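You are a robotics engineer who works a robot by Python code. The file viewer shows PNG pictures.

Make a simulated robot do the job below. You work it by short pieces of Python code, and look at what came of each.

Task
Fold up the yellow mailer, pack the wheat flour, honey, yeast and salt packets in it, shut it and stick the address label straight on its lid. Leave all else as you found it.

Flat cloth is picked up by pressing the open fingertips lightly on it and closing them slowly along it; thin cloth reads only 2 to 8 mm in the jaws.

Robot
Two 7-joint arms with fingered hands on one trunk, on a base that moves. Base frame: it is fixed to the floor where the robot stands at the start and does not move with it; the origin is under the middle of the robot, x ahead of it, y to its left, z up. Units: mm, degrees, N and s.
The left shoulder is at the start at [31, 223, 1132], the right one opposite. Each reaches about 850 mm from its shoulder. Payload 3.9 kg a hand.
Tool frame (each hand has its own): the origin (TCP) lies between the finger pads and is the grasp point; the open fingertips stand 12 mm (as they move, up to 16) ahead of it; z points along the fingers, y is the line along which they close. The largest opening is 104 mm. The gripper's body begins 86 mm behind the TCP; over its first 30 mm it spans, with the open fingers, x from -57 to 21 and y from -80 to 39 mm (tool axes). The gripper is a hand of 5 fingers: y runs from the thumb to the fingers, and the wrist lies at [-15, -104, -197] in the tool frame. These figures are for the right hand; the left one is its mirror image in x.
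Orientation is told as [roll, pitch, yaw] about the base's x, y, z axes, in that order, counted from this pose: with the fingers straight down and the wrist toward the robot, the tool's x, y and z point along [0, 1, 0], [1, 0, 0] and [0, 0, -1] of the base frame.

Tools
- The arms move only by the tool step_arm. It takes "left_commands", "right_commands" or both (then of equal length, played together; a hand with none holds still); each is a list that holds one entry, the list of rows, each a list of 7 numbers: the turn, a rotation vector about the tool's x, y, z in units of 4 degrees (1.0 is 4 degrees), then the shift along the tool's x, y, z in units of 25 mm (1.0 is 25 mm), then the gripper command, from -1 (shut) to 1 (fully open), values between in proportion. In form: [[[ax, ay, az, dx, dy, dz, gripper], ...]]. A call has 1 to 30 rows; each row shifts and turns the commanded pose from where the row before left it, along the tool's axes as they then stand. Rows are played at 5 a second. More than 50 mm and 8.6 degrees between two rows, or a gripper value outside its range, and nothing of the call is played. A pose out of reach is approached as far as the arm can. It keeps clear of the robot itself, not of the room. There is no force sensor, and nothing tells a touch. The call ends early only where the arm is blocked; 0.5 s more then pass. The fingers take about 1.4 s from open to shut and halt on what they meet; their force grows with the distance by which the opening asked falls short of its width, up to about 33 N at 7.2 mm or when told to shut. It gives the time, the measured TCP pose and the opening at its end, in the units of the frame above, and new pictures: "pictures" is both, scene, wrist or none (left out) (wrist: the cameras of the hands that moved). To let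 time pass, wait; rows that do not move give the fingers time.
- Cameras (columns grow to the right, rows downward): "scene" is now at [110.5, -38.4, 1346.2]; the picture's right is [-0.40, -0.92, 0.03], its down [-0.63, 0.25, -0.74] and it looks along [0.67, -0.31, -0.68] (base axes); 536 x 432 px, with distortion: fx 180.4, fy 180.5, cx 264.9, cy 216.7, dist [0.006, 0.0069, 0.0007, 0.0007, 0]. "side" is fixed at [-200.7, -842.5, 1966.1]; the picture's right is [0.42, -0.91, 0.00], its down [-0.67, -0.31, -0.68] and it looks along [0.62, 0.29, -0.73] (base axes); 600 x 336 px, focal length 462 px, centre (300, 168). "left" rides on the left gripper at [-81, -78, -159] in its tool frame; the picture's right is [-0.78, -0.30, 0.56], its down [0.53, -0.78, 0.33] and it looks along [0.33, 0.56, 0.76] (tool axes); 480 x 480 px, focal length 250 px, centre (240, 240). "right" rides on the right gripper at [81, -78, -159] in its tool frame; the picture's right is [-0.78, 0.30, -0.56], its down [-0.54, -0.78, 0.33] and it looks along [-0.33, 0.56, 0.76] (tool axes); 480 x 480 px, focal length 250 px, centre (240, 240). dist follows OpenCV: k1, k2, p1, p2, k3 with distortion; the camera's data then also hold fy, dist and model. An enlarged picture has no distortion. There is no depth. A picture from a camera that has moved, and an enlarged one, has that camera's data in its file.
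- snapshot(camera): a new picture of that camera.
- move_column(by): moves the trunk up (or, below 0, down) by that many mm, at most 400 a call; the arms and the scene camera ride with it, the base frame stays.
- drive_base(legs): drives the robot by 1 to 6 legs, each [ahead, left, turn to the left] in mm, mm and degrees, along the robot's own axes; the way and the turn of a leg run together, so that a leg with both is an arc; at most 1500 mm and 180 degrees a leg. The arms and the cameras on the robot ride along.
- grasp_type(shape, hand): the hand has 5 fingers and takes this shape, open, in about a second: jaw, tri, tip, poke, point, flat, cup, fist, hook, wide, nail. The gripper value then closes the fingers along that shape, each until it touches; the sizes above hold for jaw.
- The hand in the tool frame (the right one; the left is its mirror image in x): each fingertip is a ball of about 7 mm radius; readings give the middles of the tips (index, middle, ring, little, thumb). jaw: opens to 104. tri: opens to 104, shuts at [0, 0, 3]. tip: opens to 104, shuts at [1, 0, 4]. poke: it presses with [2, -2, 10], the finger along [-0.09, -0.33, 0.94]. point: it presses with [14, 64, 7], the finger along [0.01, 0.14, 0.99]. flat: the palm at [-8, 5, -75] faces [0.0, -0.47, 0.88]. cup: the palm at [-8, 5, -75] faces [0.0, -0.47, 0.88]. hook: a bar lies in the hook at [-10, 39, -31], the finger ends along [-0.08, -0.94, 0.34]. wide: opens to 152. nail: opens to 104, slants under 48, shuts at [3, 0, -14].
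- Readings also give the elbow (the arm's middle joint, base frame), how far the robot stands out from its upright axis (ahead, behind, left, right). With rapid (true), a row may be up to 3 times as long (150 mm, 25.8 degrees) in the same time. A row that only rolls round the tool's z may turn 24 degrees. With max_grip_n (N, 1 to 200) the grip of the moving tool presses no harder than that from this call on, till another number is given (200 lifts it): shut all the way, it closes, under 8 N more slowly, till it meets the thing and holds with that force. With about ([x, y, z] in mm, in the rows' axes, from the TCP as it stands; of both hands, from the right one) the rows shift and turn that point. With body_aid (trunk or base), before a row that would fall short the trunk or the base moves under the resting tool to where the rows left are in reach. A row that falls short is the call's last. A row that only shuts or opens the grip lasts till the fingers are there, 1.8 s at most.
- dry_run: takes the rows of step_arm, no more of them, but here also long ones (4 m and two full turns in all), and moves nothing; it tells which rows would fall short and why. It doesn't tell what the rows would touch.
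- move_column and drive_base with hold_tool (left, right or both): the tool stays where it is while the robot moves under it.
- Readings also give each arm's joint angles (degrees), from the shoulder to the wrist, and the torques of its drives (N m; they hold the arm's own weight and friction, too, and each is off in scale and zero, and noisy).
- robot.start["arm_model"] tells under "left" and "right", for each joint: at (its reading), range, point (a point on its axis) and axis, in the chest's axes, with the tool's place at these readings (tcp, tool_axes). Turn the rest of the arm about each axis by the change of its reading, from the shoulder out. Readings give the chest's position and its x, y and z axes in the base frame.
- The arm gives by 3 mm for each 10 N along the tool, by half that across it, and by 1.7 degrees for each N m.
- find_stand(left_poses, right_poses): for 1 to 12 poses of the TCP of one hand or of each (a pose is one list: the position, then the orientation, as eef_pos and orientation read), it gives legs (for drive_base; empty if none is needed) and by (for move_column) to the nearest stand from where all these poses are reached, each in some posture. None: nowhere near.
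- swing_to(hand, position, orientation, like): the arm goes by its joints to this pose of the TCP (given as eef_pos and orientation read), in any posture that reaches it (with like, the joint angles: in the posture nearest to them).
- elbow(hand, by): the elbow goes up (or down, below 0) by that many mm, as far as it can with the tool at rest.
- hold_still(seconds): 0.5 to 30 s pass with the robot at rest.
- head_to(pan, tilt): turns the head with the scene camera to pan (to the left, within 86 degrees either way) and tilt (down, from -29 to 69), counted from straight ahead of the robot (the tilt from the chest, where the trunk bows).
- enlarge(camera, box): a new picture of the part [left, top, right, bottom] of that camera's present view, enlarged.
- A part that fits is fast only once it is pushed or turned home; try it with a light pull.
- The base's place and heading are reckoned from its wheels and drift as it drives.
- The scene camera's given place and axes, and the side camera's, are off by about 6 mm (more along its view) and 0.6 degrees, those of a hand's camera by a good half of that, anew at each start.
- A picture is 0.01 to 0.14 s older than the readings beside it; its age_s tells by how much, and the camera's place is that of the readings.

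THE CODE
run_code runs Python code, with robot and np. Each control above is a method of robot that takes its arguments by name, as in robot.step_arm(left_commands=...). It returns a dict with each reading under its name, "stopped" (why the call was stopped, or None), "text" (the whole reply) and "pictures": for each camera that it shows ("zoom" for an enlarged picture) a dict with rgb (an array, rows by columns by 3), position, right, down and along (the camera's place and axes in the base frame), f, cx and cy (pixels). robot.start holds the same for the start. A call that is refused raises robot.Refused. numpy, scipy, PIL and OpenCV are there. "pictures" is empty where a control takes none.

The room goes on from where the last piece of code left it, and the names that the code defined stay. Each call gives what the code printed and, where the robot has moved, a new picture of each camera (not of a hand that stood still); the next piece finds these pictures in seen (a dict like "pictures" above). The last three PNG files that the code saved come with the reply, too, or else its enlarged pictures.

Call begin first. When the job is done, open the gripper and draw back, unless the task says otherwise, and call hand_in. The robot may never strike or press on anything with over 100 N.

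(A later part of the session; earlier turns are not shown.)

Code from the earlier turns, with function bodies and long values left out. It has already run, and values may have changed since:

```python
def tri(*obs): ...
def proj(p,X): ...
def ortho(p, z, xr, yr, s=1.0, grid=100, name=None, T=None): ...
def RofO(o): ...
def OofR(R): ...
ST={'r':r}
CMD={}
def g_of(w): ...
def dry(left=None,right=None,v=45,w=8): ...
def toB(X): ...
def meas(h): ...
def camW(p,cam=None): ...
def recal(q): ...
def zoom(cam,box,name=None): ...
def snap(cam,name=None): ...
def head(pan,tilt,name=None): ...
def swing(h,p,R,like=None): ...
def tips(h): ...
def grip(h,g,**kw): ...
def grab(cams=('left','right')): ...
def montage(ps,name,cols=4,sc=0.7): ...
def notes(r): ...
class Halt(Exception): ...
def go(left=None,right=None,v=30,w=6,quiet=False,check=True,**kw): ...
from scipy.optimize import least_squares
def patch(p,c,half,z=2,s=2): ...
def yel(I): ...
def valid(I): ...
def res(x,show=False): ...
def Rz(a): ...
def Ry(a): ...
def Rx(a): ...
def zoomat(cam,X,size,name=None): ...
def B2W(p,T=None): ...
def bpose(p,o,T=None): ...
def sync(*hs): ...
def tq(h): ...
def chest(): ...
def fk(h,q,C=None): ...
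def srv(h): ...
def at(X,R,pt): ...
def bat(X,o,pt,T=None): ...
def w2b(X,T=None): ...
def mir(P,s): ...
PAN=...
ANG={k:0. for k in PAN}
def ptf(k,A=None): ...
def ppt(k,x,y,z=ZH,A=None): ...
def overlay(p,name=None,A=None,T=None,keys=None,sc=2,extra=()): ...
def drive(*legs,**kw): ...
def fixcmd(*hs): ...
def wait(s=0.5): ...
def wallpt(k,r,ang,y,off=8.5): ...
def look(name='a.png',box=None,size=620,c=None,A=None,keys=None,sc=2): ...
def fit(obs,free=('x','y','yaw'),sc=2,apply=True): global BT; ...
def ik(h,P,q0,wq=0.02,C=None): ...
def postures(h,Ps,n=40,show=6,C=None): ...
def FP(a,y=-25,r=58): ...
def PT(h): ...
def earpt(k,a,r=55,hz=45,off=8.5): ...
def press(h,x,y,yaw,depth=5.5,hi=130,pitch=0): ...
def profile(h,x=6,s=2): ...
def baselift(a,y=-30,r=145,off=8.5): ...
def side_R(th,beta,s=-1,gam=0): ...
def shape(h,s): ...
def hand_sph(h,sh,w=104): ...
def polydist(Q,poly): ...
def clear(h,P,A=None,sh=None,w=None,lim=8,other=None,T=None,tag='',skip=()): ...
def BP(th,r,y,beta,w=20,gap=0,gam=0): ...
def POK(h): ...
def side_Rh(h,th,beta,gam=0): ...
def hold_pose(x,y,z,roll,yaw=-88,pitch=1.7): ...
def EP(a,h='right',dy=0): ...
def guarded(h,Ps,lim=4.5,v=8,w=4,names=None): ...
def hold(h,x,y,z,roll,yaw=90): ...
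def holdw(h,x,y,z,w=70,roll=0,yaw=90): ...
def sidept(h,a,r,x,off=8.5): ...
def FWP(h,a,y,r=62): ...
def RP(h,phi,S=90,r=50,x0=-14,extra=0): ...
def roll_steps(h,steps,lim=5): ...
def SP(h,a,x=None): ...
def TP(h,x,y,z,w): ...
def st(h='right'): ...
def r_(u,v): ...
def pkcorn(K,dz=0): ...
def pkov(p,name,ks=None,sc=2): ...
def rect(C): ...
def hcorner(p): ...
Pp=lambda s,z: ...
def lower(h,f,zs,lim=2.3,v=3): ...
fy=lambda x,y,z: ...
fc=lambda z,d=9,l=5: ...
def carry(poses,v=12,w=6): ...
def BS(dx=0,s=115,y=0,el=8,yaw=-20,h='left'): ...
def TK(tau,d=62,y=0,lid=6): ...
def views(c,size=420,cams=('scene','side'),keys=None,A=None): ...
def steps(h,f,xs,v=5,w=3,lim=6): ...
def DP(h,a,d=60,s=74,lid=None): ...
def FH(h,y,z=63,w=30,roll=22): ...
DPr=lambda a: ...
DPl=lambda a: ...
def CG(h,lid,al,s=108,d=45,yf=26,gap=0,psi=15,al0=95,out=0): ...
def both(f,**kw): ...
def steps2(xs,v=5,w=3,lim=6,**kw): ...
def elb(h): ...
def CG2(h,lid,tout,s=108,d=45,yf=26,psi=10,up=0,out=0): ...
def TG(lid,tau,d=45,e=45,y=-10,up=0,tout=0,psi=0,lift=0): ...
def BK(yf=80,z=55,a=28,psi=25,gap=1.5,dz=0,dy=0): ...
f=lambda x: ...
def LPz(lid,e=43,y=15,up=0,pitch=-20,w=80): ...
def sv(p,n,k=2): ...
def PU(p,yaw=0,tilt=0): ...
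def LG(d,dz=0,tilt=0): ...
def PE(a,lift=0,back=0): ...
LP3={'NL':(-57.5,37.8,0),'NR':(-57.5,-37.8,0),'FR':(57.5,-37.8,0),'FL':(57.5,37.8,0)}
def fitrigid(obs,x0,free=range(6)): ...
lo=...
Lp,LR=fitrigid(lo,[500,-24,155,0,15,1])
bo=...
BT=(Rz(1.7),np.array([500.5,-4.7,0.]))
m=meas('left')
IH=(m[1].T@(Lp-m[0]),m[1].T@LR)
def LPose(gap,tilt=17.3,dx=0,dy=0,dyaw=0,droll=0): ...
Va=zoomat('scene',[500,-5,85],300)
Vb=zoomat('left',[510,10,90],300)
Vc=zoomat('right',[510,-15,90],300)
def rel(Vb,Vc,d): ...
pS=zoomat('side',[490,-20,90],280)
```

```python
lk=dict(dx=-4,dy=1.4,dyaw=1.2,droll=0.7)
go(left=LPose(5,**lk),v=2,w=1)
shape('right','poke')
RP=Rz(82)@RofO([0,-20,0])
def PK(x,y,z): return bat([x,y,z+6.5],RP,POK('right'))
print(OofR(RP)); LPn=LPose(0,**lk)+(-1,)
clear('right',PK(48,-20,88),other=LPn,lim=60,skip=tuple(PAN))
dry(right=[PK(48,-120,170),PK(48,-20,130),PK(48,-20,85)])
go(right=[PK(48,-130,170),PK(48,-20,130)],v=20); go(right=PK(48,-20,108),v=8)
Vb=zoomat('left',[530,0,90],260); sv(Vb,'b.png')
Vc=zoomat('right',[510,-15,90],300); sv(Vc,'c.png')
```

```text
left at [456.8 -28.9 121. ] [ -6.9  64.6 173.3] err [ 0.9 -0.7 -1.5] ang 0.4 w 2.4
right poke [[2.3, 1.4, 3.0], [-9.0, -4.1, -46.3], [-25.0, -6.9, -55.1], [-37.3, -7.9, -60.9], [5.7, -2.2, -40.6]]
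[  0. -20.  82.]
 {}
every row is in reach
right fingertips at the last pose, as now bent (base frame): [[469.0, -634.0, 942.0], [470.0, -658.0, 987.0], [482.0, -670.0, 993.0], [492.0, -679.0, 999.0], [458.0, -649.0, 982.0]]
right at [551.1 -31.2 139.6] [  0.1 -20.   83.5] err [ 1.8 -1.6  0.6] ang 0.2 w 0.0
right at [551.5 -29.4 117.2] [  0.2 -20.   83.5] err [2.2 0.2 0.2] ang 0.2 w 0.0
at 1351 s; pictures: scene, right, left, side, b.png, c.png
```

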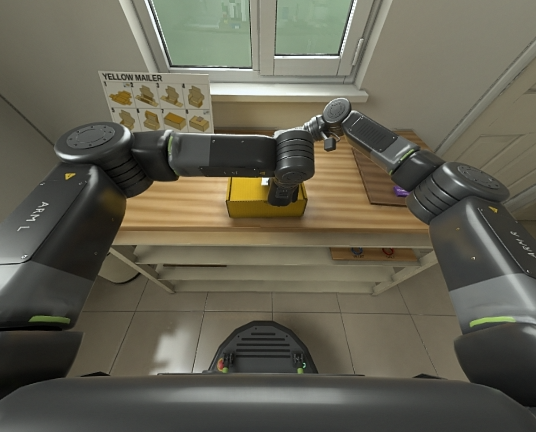

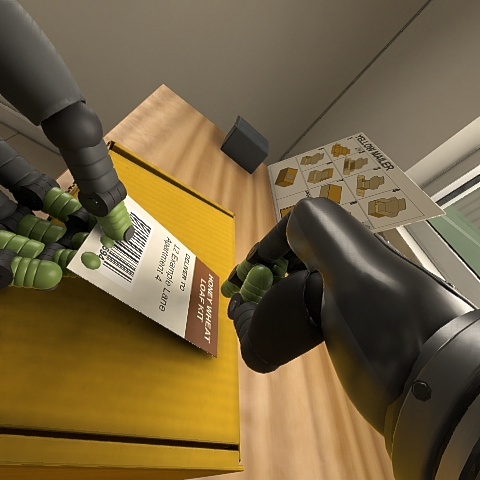

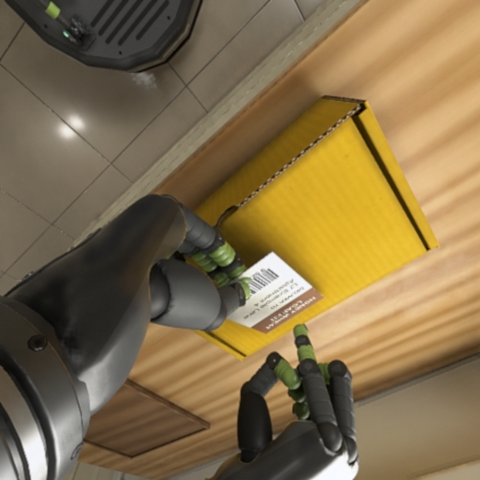

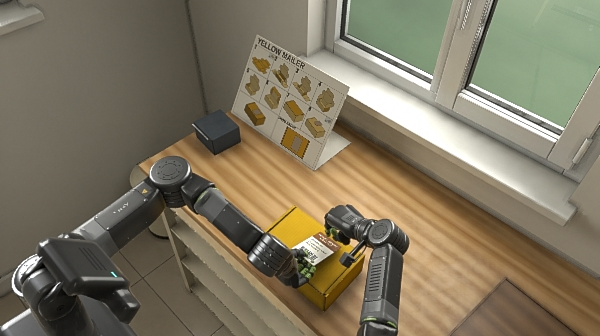

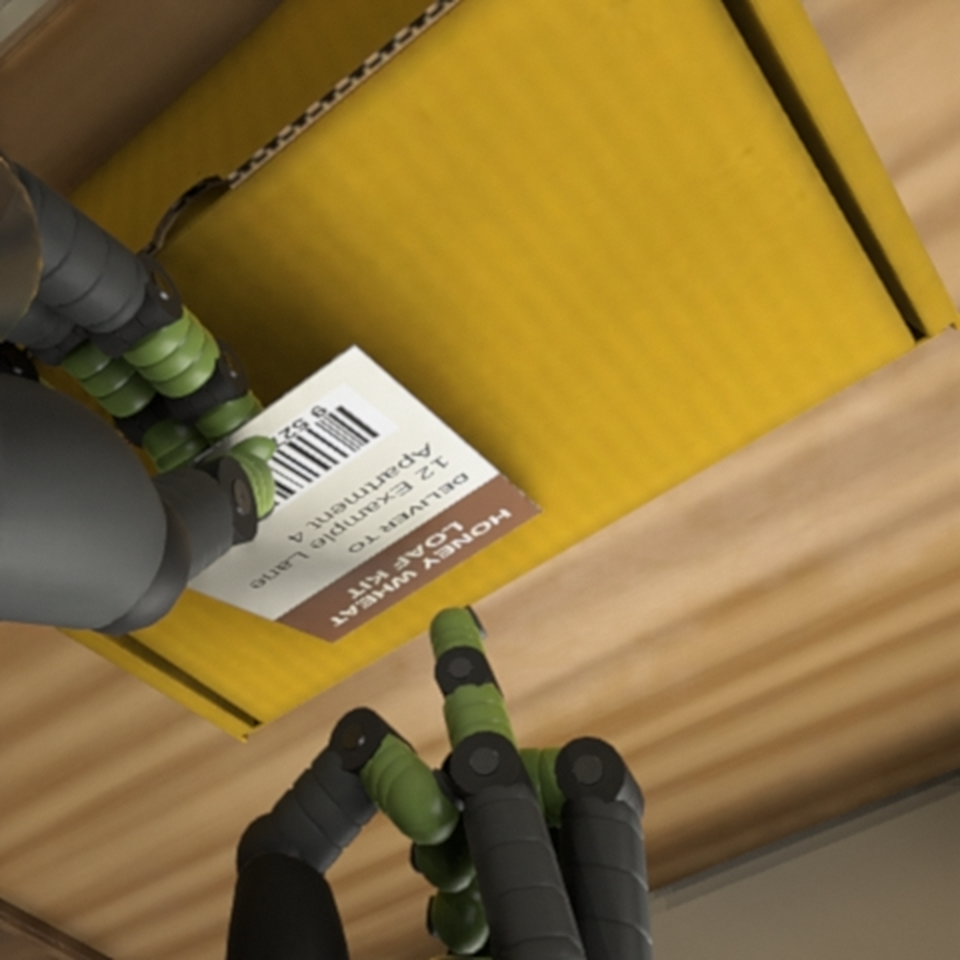

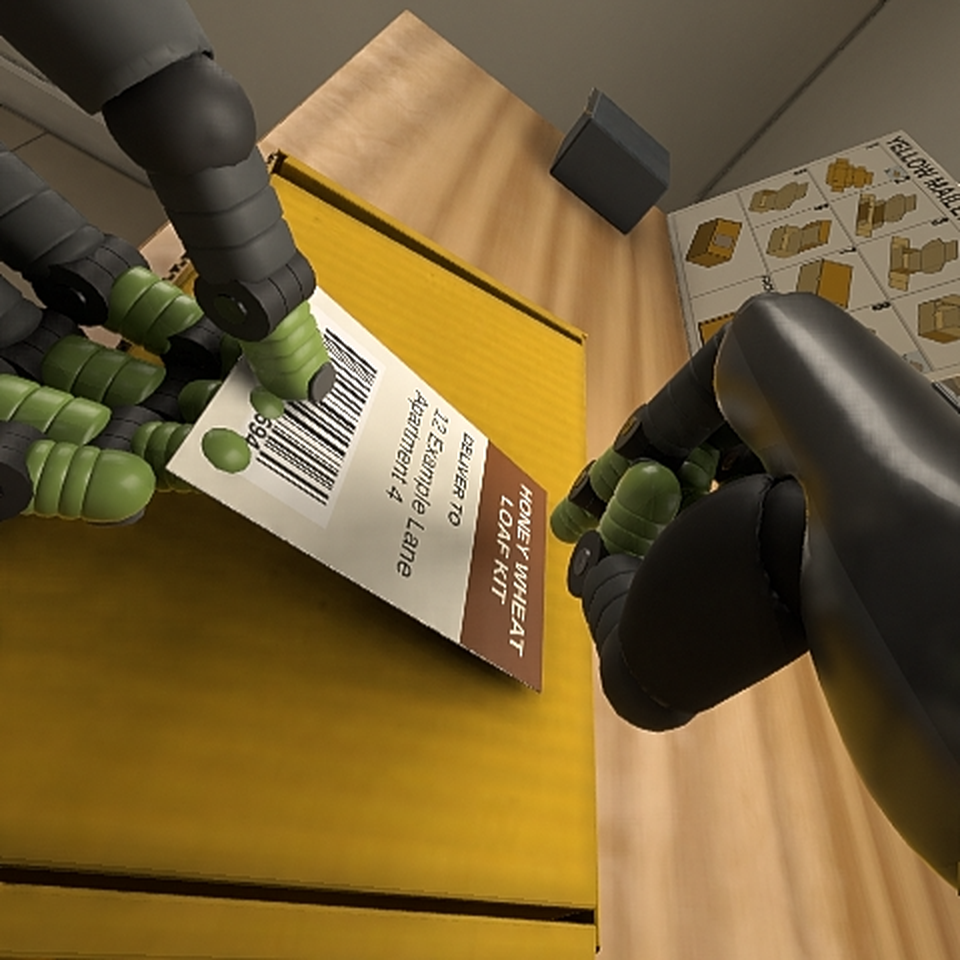

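```python
X=rel(Vb,Vc,{'FL':((541,511),(547,491)),'FR':((333,642),(541,692)),'hL':((918,341),(583,342)),'hR':((260,724),(594,910)),'tip':((455,626),(573,523))})
print(tips('right')[0],w2b(tips('right')[0]),w2b((X['FL']+X['FR'])/2))
print(w2b(tips('left')))
```

```text
FL [555.2   6.1  87.4] [0.9, 0.9]
FR [555.4 -68.3  91.5] [1.0, 1.0]
hL [570.1 110.2  87.2] [1.0, 1.0]
hR [ 577.2 -113.5   87.9] [1.0, 1.0]
tip [548.5 -26.6 112.9] [1.4, 1.4]
lid yaw,roll,len (np.float64(1.82), np.float64(-0.18), np.float64(223.8)) label (np.float64(0.18), np.float64(-3.14), np.float64(74.5))
far mid rel hinge mid [-19.3 -28.9   1.9]
[549.5 -26.8 114.9] [ 48.3 -23.5 114.9] [ 54.  -28.   89.5]
[[-43.8 -18.9 113.9]
 [-44.4 -34.  113.9]
 [-46.5 -50.6 116.2]
 [-58.2 -64.8 118.8]
 [-42.  -24.5 123. ]]
at 1351 s; pictures: none, as the robot has not moved
```

```python
go(left=LPose(9,**lk),v=2,w=1)
lk=dict(dx=-2.5,dy=9.5,dyaw=3.7,droll=3.8)
go(left=LPose(9,**lk),v=2,w=1)
wait(1)
print(ST['r']['left_fingertips'])
Vb=zoomat('left',[530,0,90],260); sv(Vb,'b.png')
Vc=zoomat('right',[510,-15,90],300); sv(Vc,'c.png')
```

```text
left at [457.6 -28.3 126.6] [ -6.8  64.6 173.3] err [ 1.6 -0.1  0.1] ang 0.4 w 1.9
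left at [458.2 -24.9 126.2] [-13.9  64.1 168.7] err [ 0.6 -0.4 -0.2] ang 0.3 w 1.9
[[-3.7, 6.3, 3.2], [11.4, 5.7, 2.8], [27.9, 3.5, 0.0], [42.3, 5.2, -11.6], [-0.6, -3.2, 1.5]]
at 1354 s; pictures: scene, left, side, b.png, c.png
```

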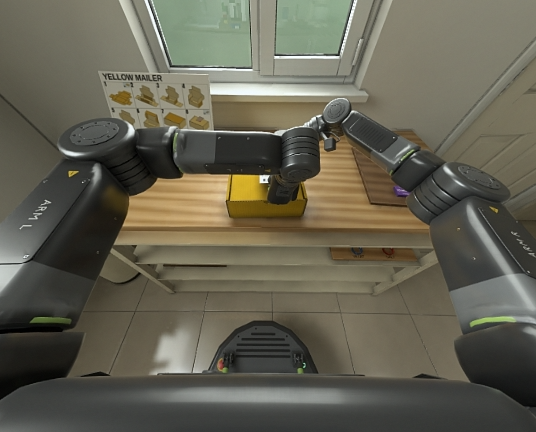

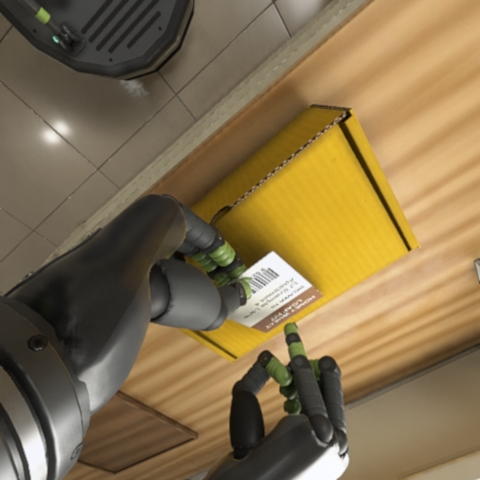

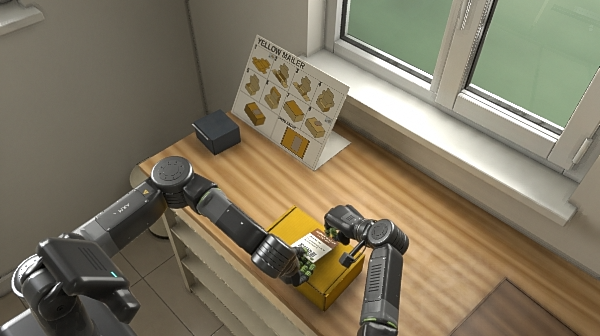

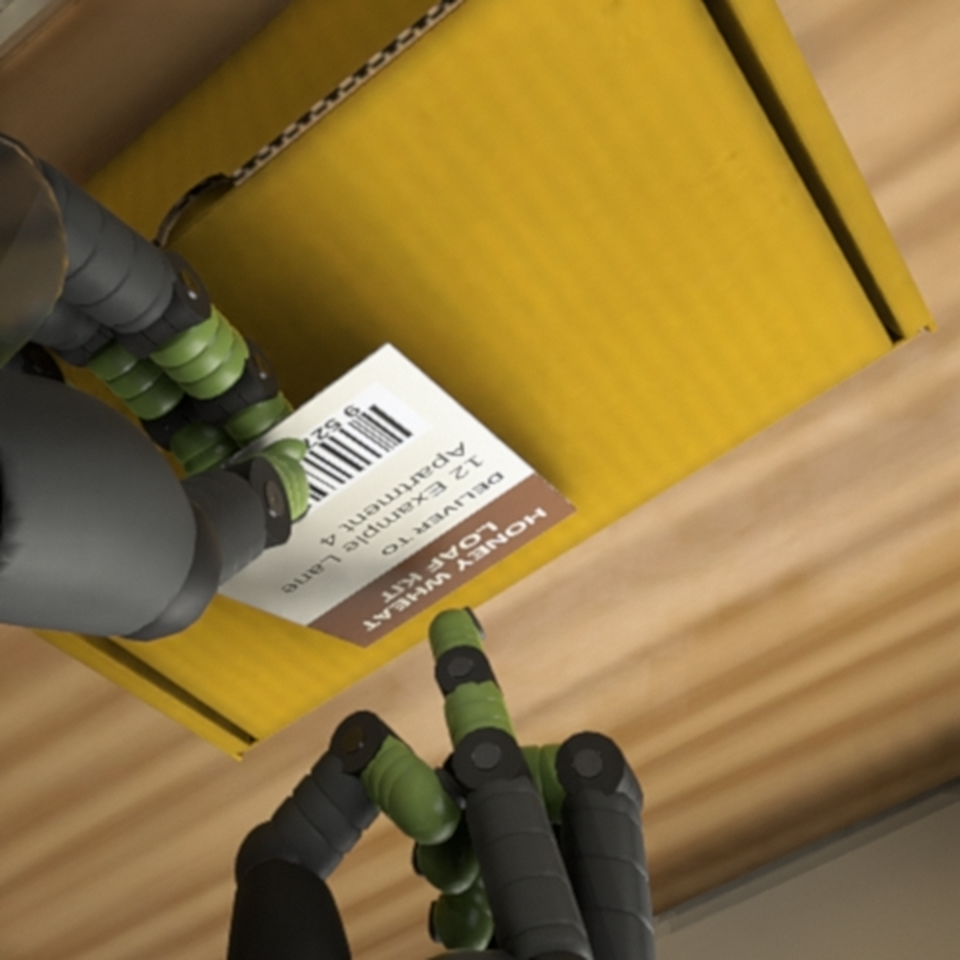

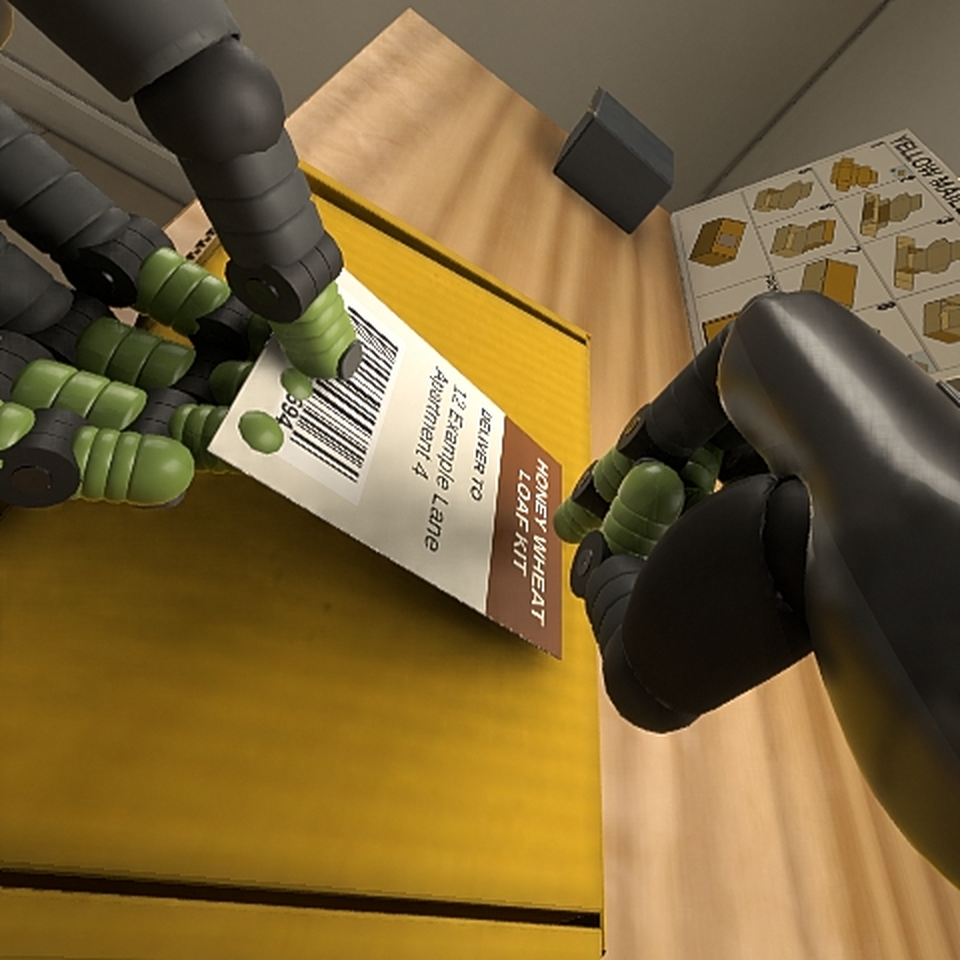

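```python
X=rel(Vb,Vc,{'FL':((576,509),(562,466)),'FR':((364,647),(563,660)),'hL':((895,346),(587,346)),'hR':((256,743),(599,913))})
print(w2b((X['FL']+X['FR'])/2))
```

```text
FL [556.6  15.4  91.9] [1.3, 1.3]
FR [559.4 -59.3  93.5] [1.6, 1.6]
hL [572.1 109.1  85.8] [0.8, 0.8]
hR [ 577.8 -114.2   88. ] [0.9, 0.9]
lid yaw,roll,len (np.float64(1.45), np.float64(-0.57), np.float64(223.5)) label (np.float64(2.13), np.float64(-1.24), np.float64(74.8))
far mid rel hinge mid [-17.5 -19.    5.6]
[ 56.9 -18.9  92.7]
at 1354 s; pictures: none, as the robot has not moved
```

```python
lk=dict(dx=-2.5,dy=8.7,dyaw=3.2,droll=4.2)
go(left=LPose(3.5,**lk),v=1.5,w=1)
for z in (98,94,92):
    go(right=PK(46,-17,z),v=3,quiet=True); print(z,meas('right')[0]-CMD['right'][0],tq('right'),w2b(tips('right')[0]))
print(ST['r']['left_fingertips'])
Vb=zoomat('left',[530,0,90],260); sv(Vb,'b.png')
Vc=zoomat('right',[510,-15,90],300); sv(Vc,'c.png')
a=zoomat('left',[550,-20,90],90); sv(a,'a.png')
```

```text
left at [458.9 -24.7 121.2] [-13.9  64.1 168.3] err [ 1.4 -0.3  0.3] ang 0.3 w 1.9
98 [ 0.4  0.4 -0.3] [18.8  0.2  6.3  1.6  0.8  0.5  0.1] [ 44.5 -20.2 104.4]
94 [0.7 1.  1. ] [18.9  0.4  6.5  0.9  0.7  0.5  0. ] [ 44.9 -19.7 101.7]
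92 [ 0.5  0.8 -0.1] [18.8  0.1  6.5  1.   0.8  0.4  0. ] [ 44.6 -19.9  98.6]
[[-3.7, 6.3, 3.2], [11.4, 5.7, 2.8], [27.9, 3.5, 0.0], [42.3, 5.2, -11.6], [-0.6, -3.2, 1.5]]
at 1358 s; pictures: scene, right, left, side, b.png, c.png, a.png
```

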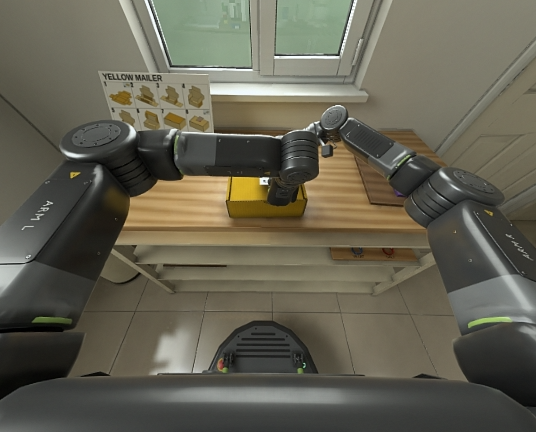

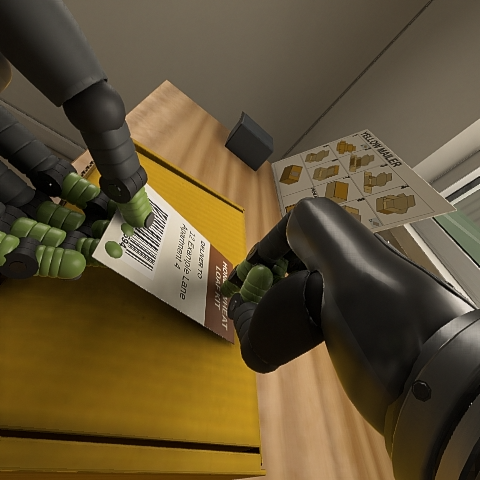

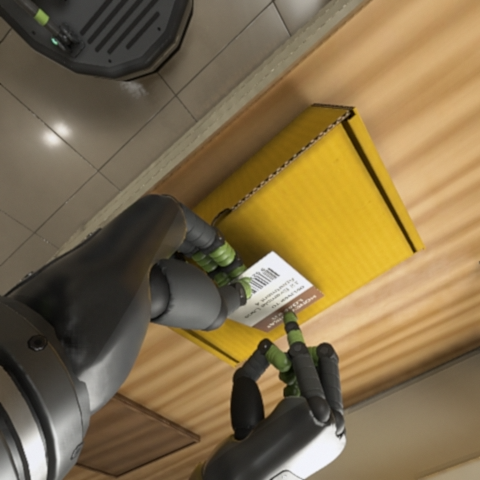

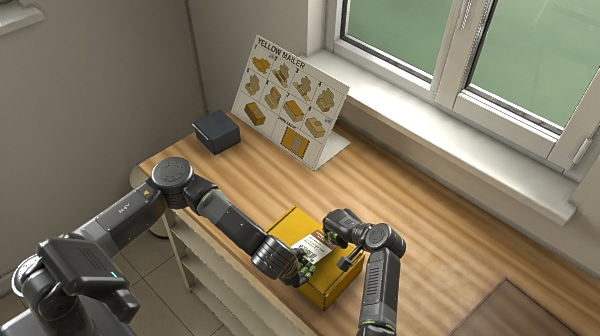

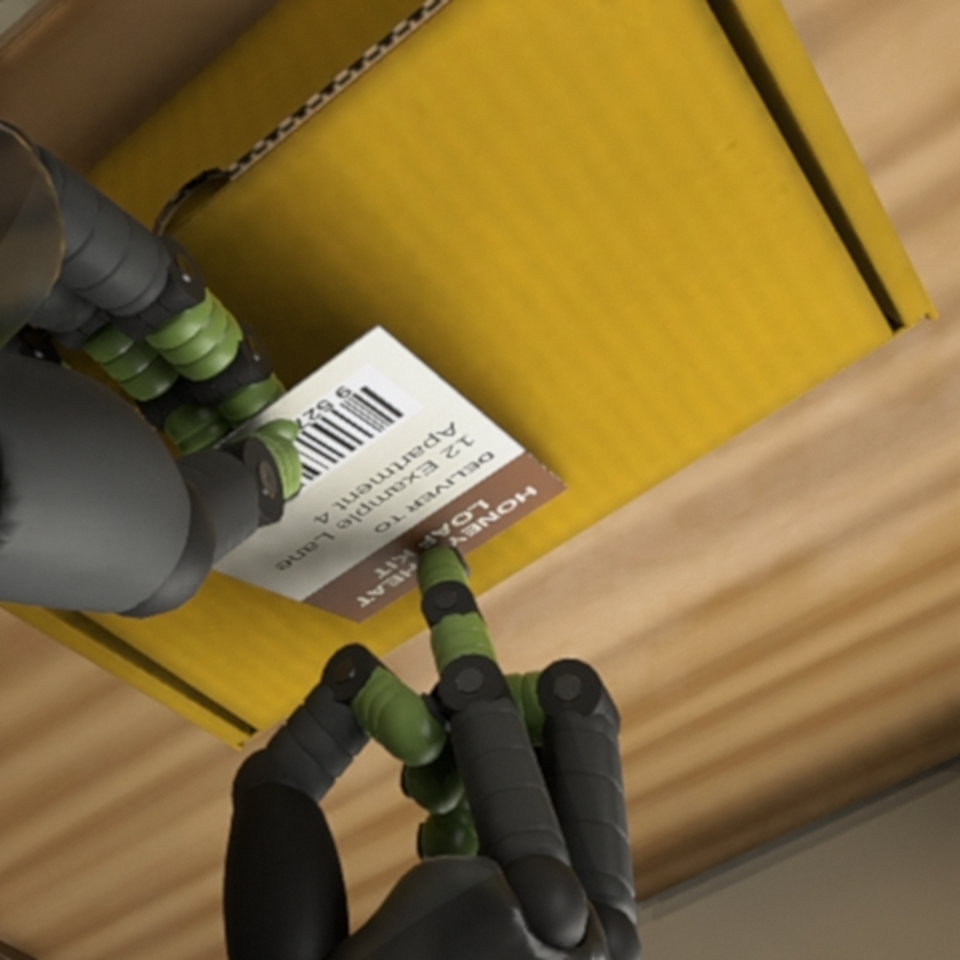

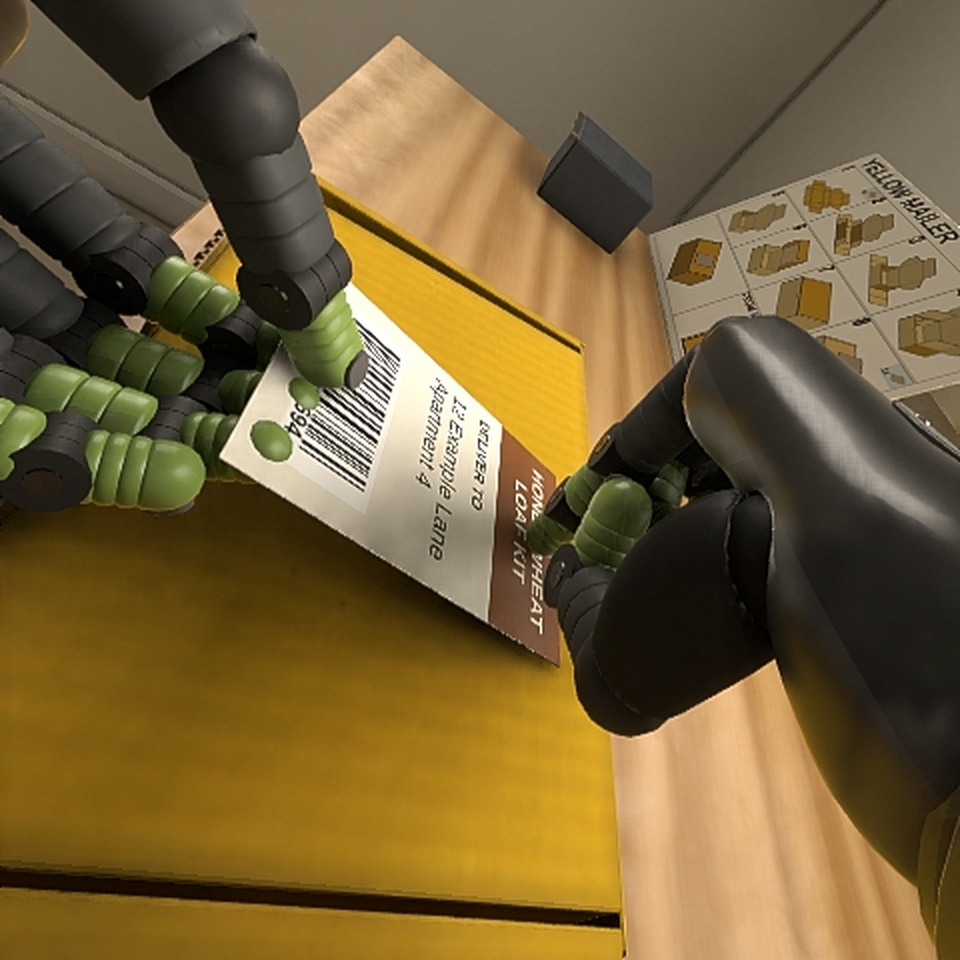

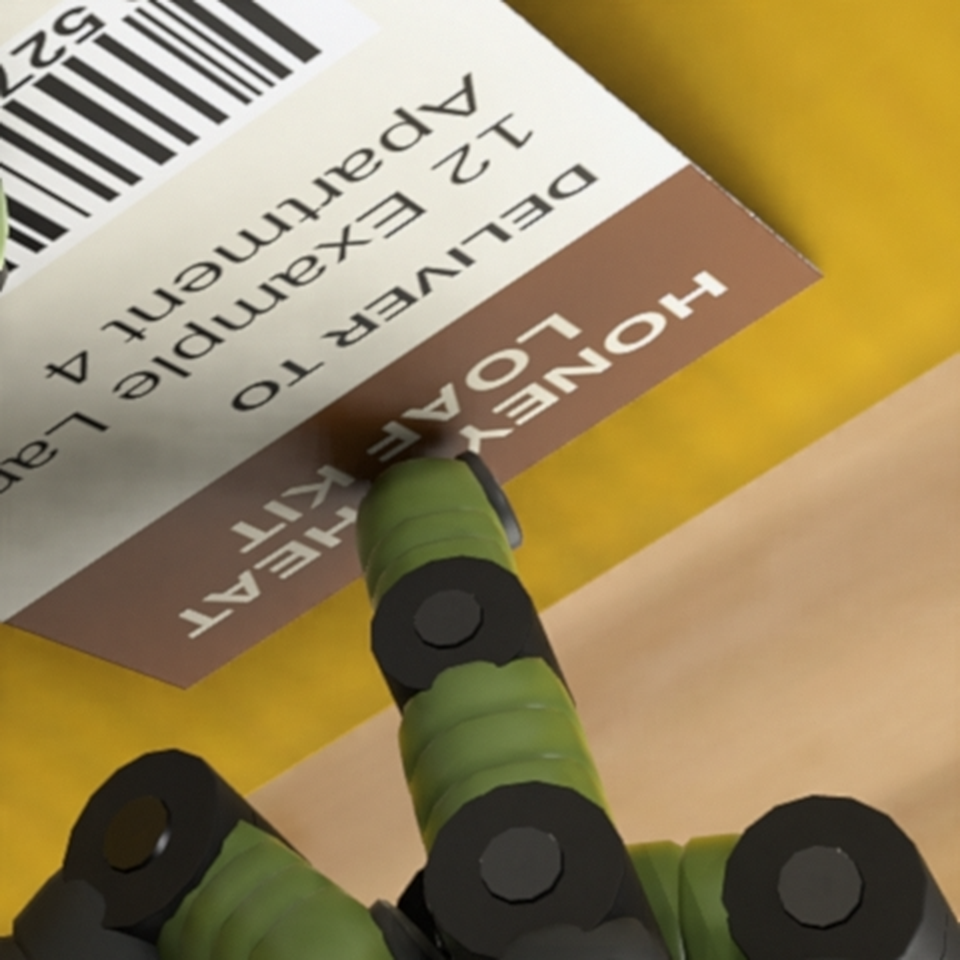

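```python
for z in (90.5,89):
    go(right=PK(46,-17,z),v=2,quiet=True); print(z,meas('right')[0]-CMD['right'][0],tq('right'),w2b(tips('right')[0]))
Vb0=zoomat('left',[530,0,90],260); sv(Vb0,'a.png')
P=CMD['left']
go(left=(P[0]+[0,0,2],P[1],g_of(14)),v=2); wait(0.6)
print(w2b(tips('left')))
Vb=zoomat('left',[530,0,90],260); sv(Vb,'b.png')
Vc=zoomat('right',[510,-15,90],300); sv(Vc,'c.png')
```

```text
90.5 [1.  1.  0.7] [18.6  0.1  6.3  1.2  0.7  0.5  0. ] [ 45.2 -19.7  97.9]
89 [0.9 1.2 1.7] [16.9  0.8  5.2  1.8  0.5  0.   0.1] [ 45.1 -19.5  97.4]
left at [458.5 -24.5 122. ] [-14.1  64.1 168.1] err [ 1.  -0.  -0.9] ang 0.2 w 4.2
[[-45.4 -11.9 106.2]
 [-44.7 -27.5 106.8]
 [-48.3 -43.7 106.1]
 [-61.2 -58.9 108.4]
 [-34.2 -19.8 134.3]]
at 1361 s; pictures: scene, left, side, a.png, b.png, c.png
```

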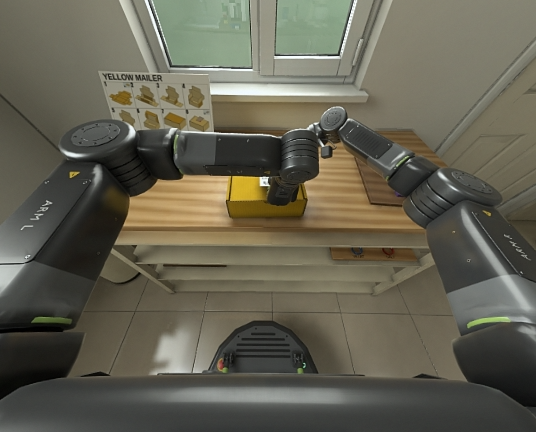

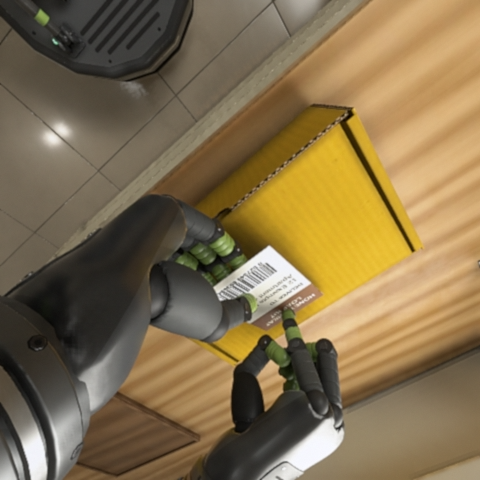

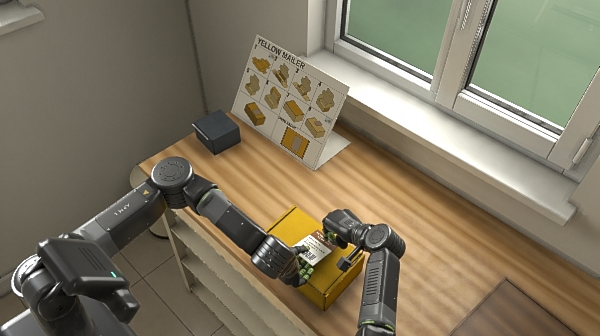

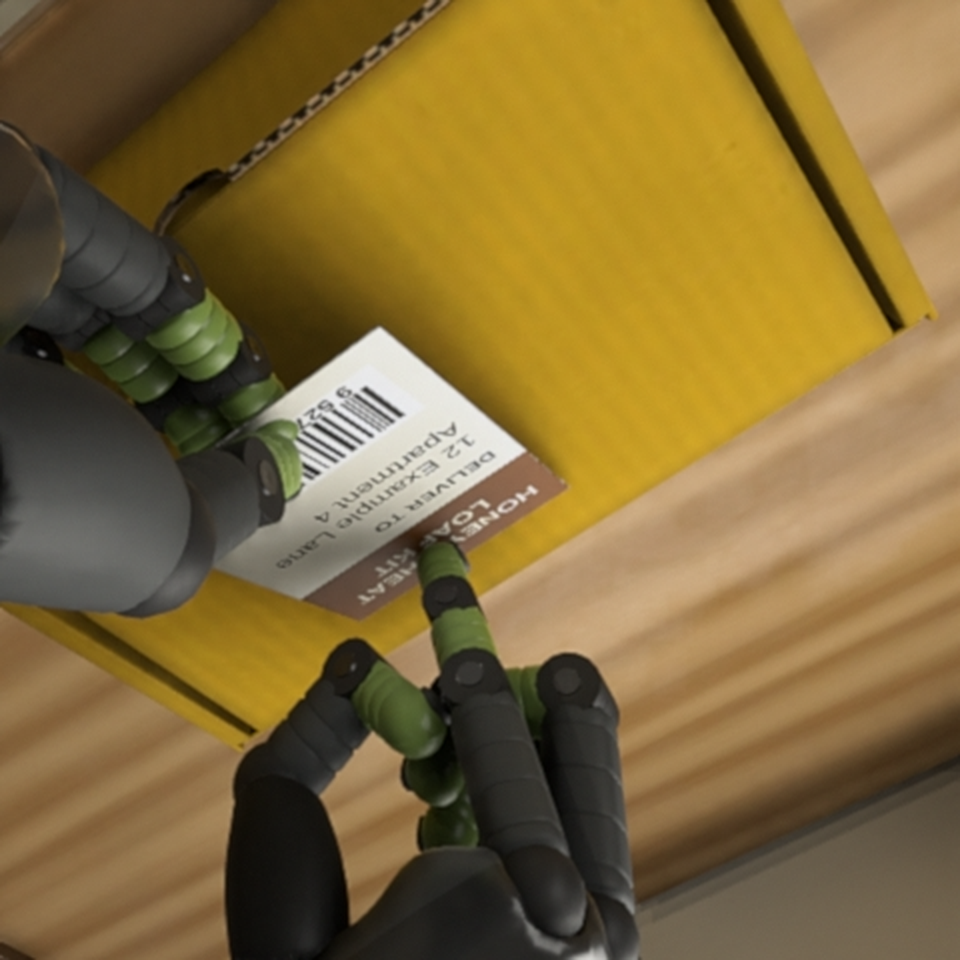

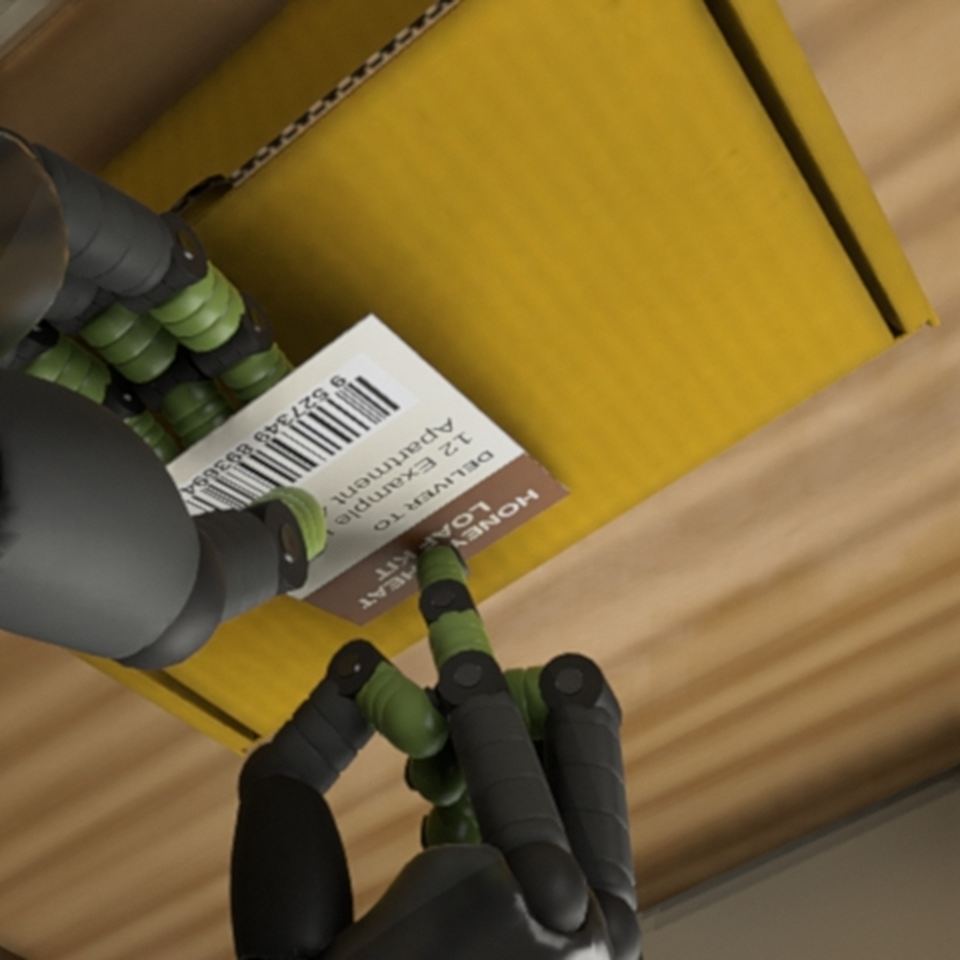

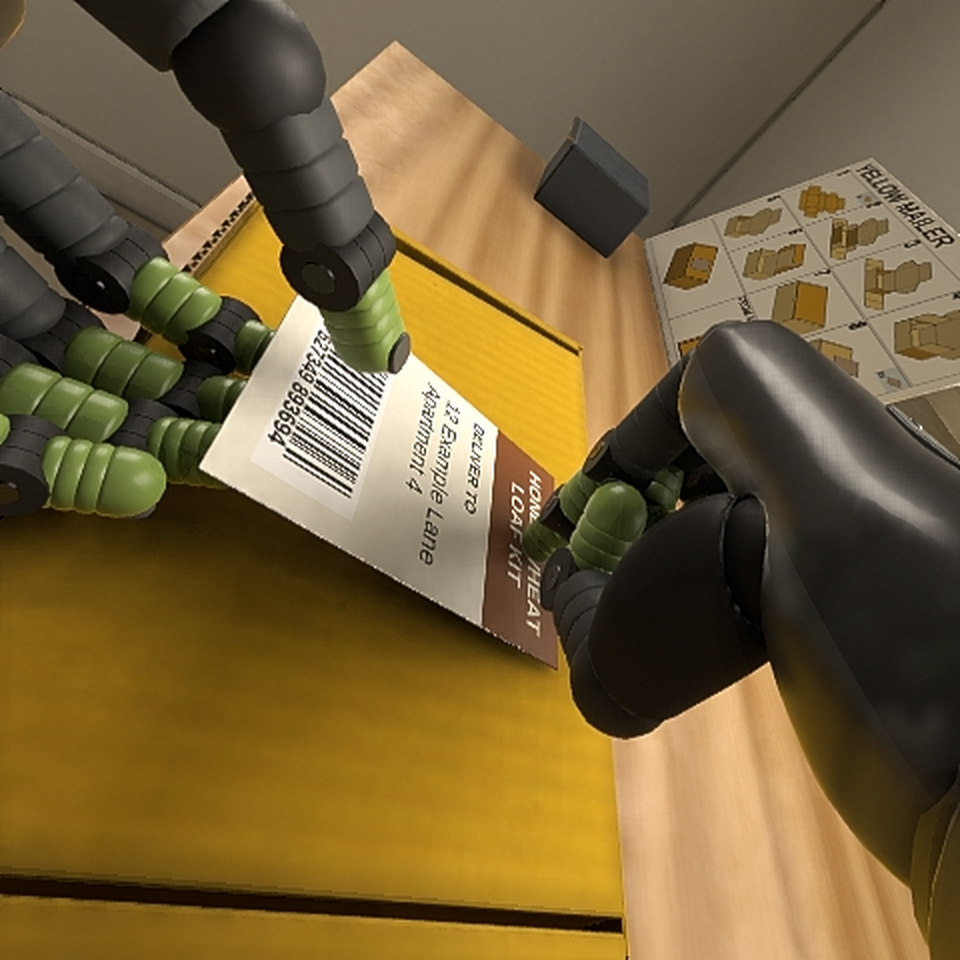

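```python
P=CMD['left']; b=BT[0]@[-1,0,0]
go(right=PK(46,-17,88.3),v=2,quiet=True); print(meas('right')[0]-CMD['right'][0],tq('right'))
go(left=(P[0]+12*b,P[1]),right=PK(46,-17,88),v=1.5,quiet=True); print(meas('right')[0]-CMD['right'][0],tq('right'))
go(left=(P[0]+26*b,P[1]),right=PK(46,-17,86.5),v=1.5,quiet=True); print(meas('right')[0]-CMD['right'][0],tq('right'))
wait(0.6)
Vb=zoomat('left',[520,0,90],260); sv(Vb,'b.png')
Vc=zoomat('right',[510,-15,90],300); sv(Vc,'c.png')
```

```text
[1.4 0.3 2.2] [16.5  0.4  4.4  1.5  0.3 -0.3  0. ]
[1.1 0.5 2.1] [16.6  0.5  4.7  1.3  0.2 -0.1  0. ]
[ 0.9  0.  -0.5] [18.6  0.8  6.6  1.1  0.8  0.4  0. ]
at 1367 s; pictures: scene, right, left, side, b.png, c.png
```

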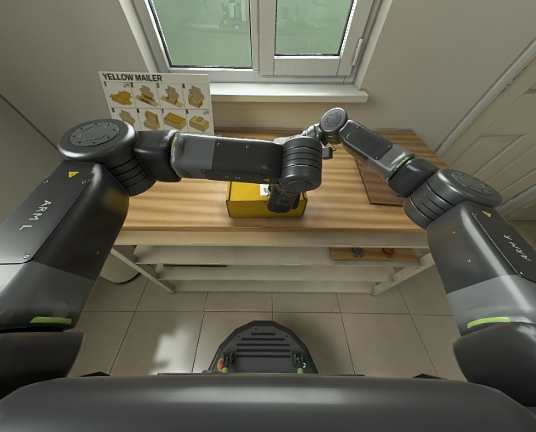

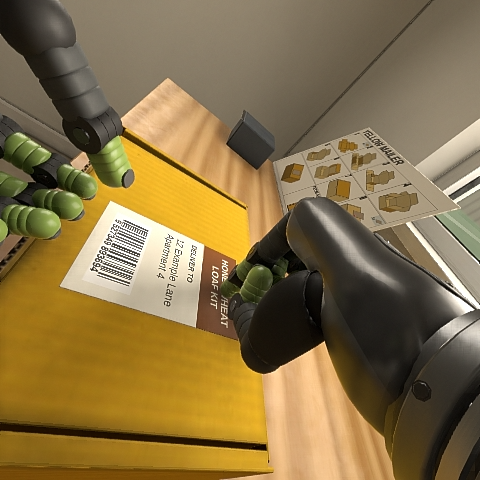

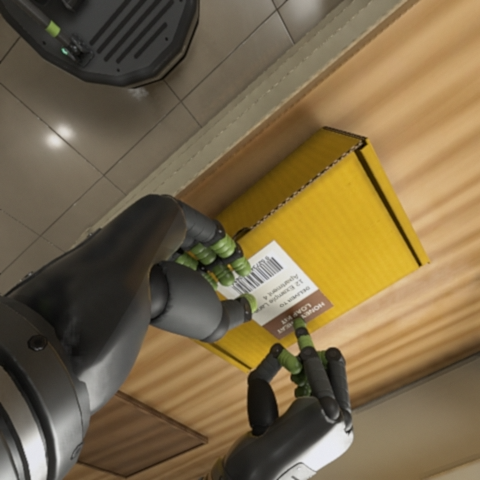

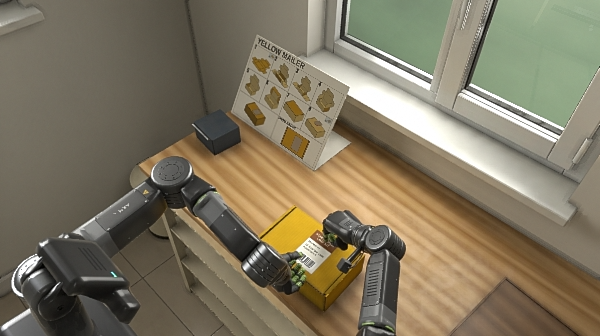

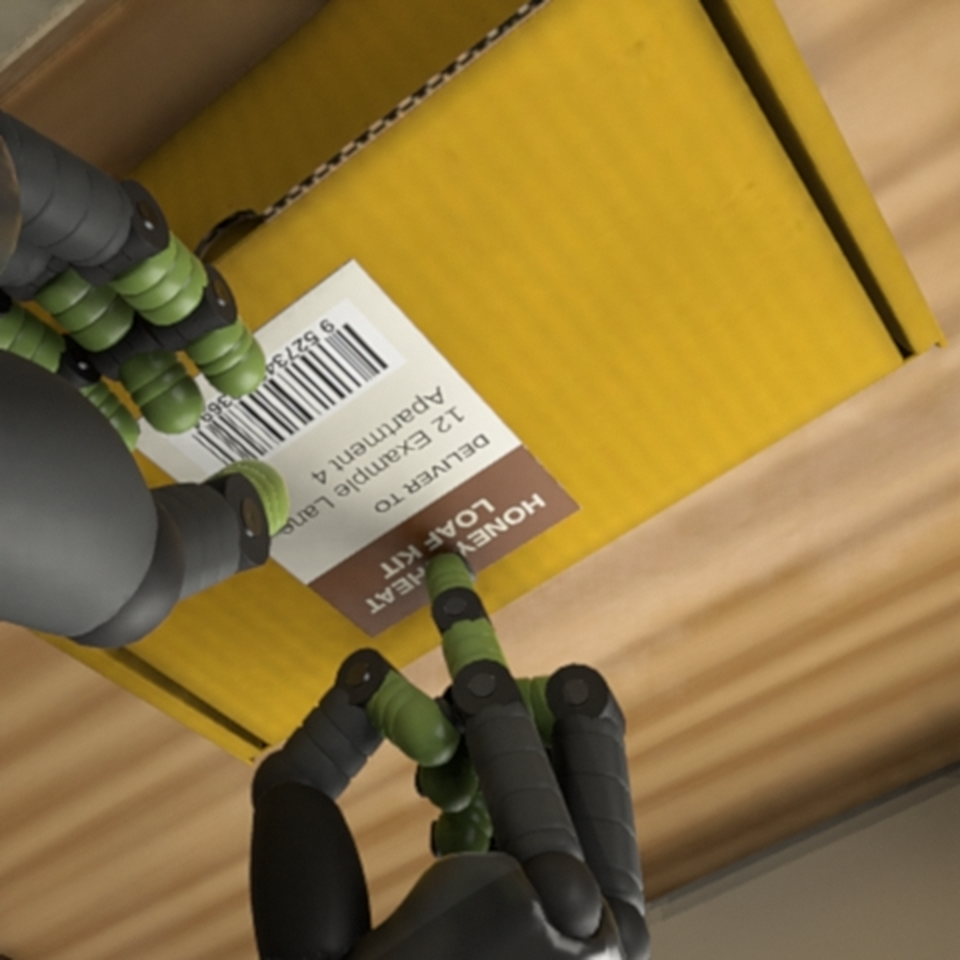

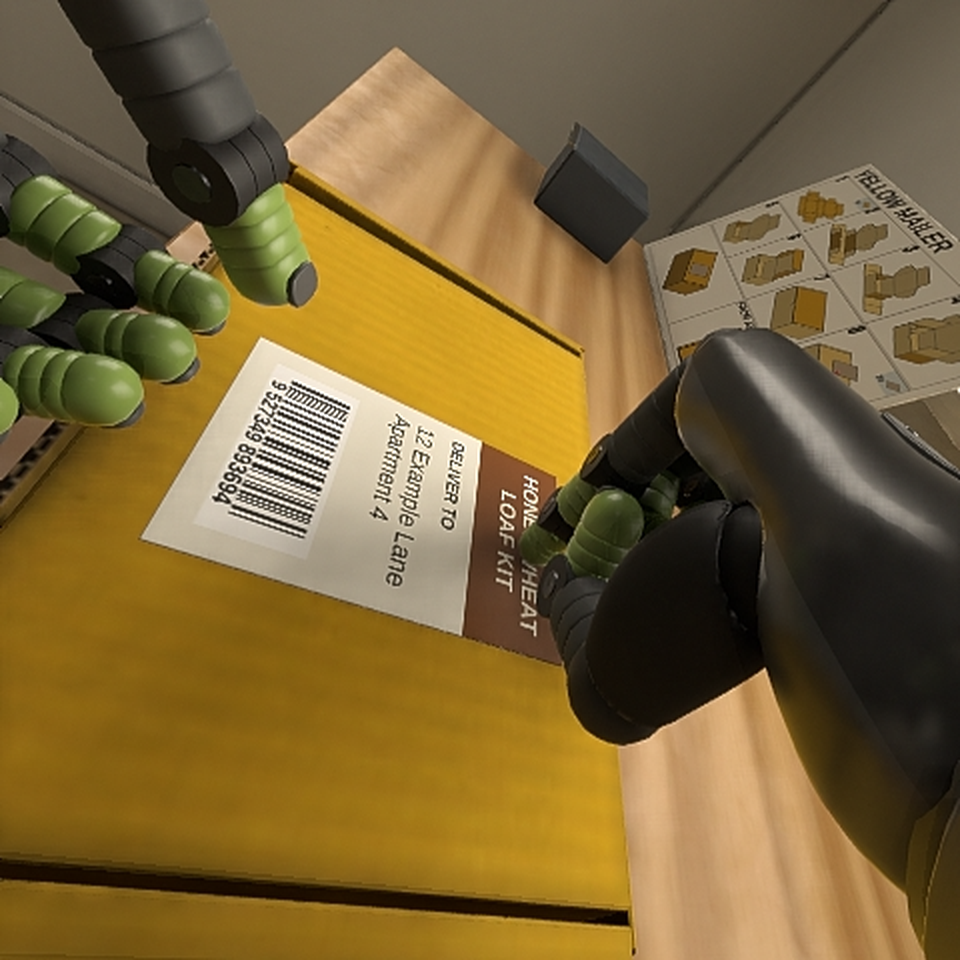

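```python
P=CMD['left']
go(right=PK(46,-17,120),v=6,quiet=True)
go(left=[(P[0]+[-25,0,25],P[1]),PU([420,150,200],0,25),PU([420,280,220],0,20)],v=20,w=4)
go(right=PK(46,-130,160),v=20,quiet=True)
Va=zoomat('scene',[500,-5,85],270); sv(Va,'a.png')
I=ortho(Va,85,(-100,100),(-140,140),s=4,grid=0,name='b.png',T=BT)
```

```text
left at [421.7 281.5 220.9] [   0.3   69.8 -179.8] err [1.7 1.5 0.9] ang 0.2 w 15.0
at 1375 s; pictures: scene, right, left, side, a.png, b.png
```

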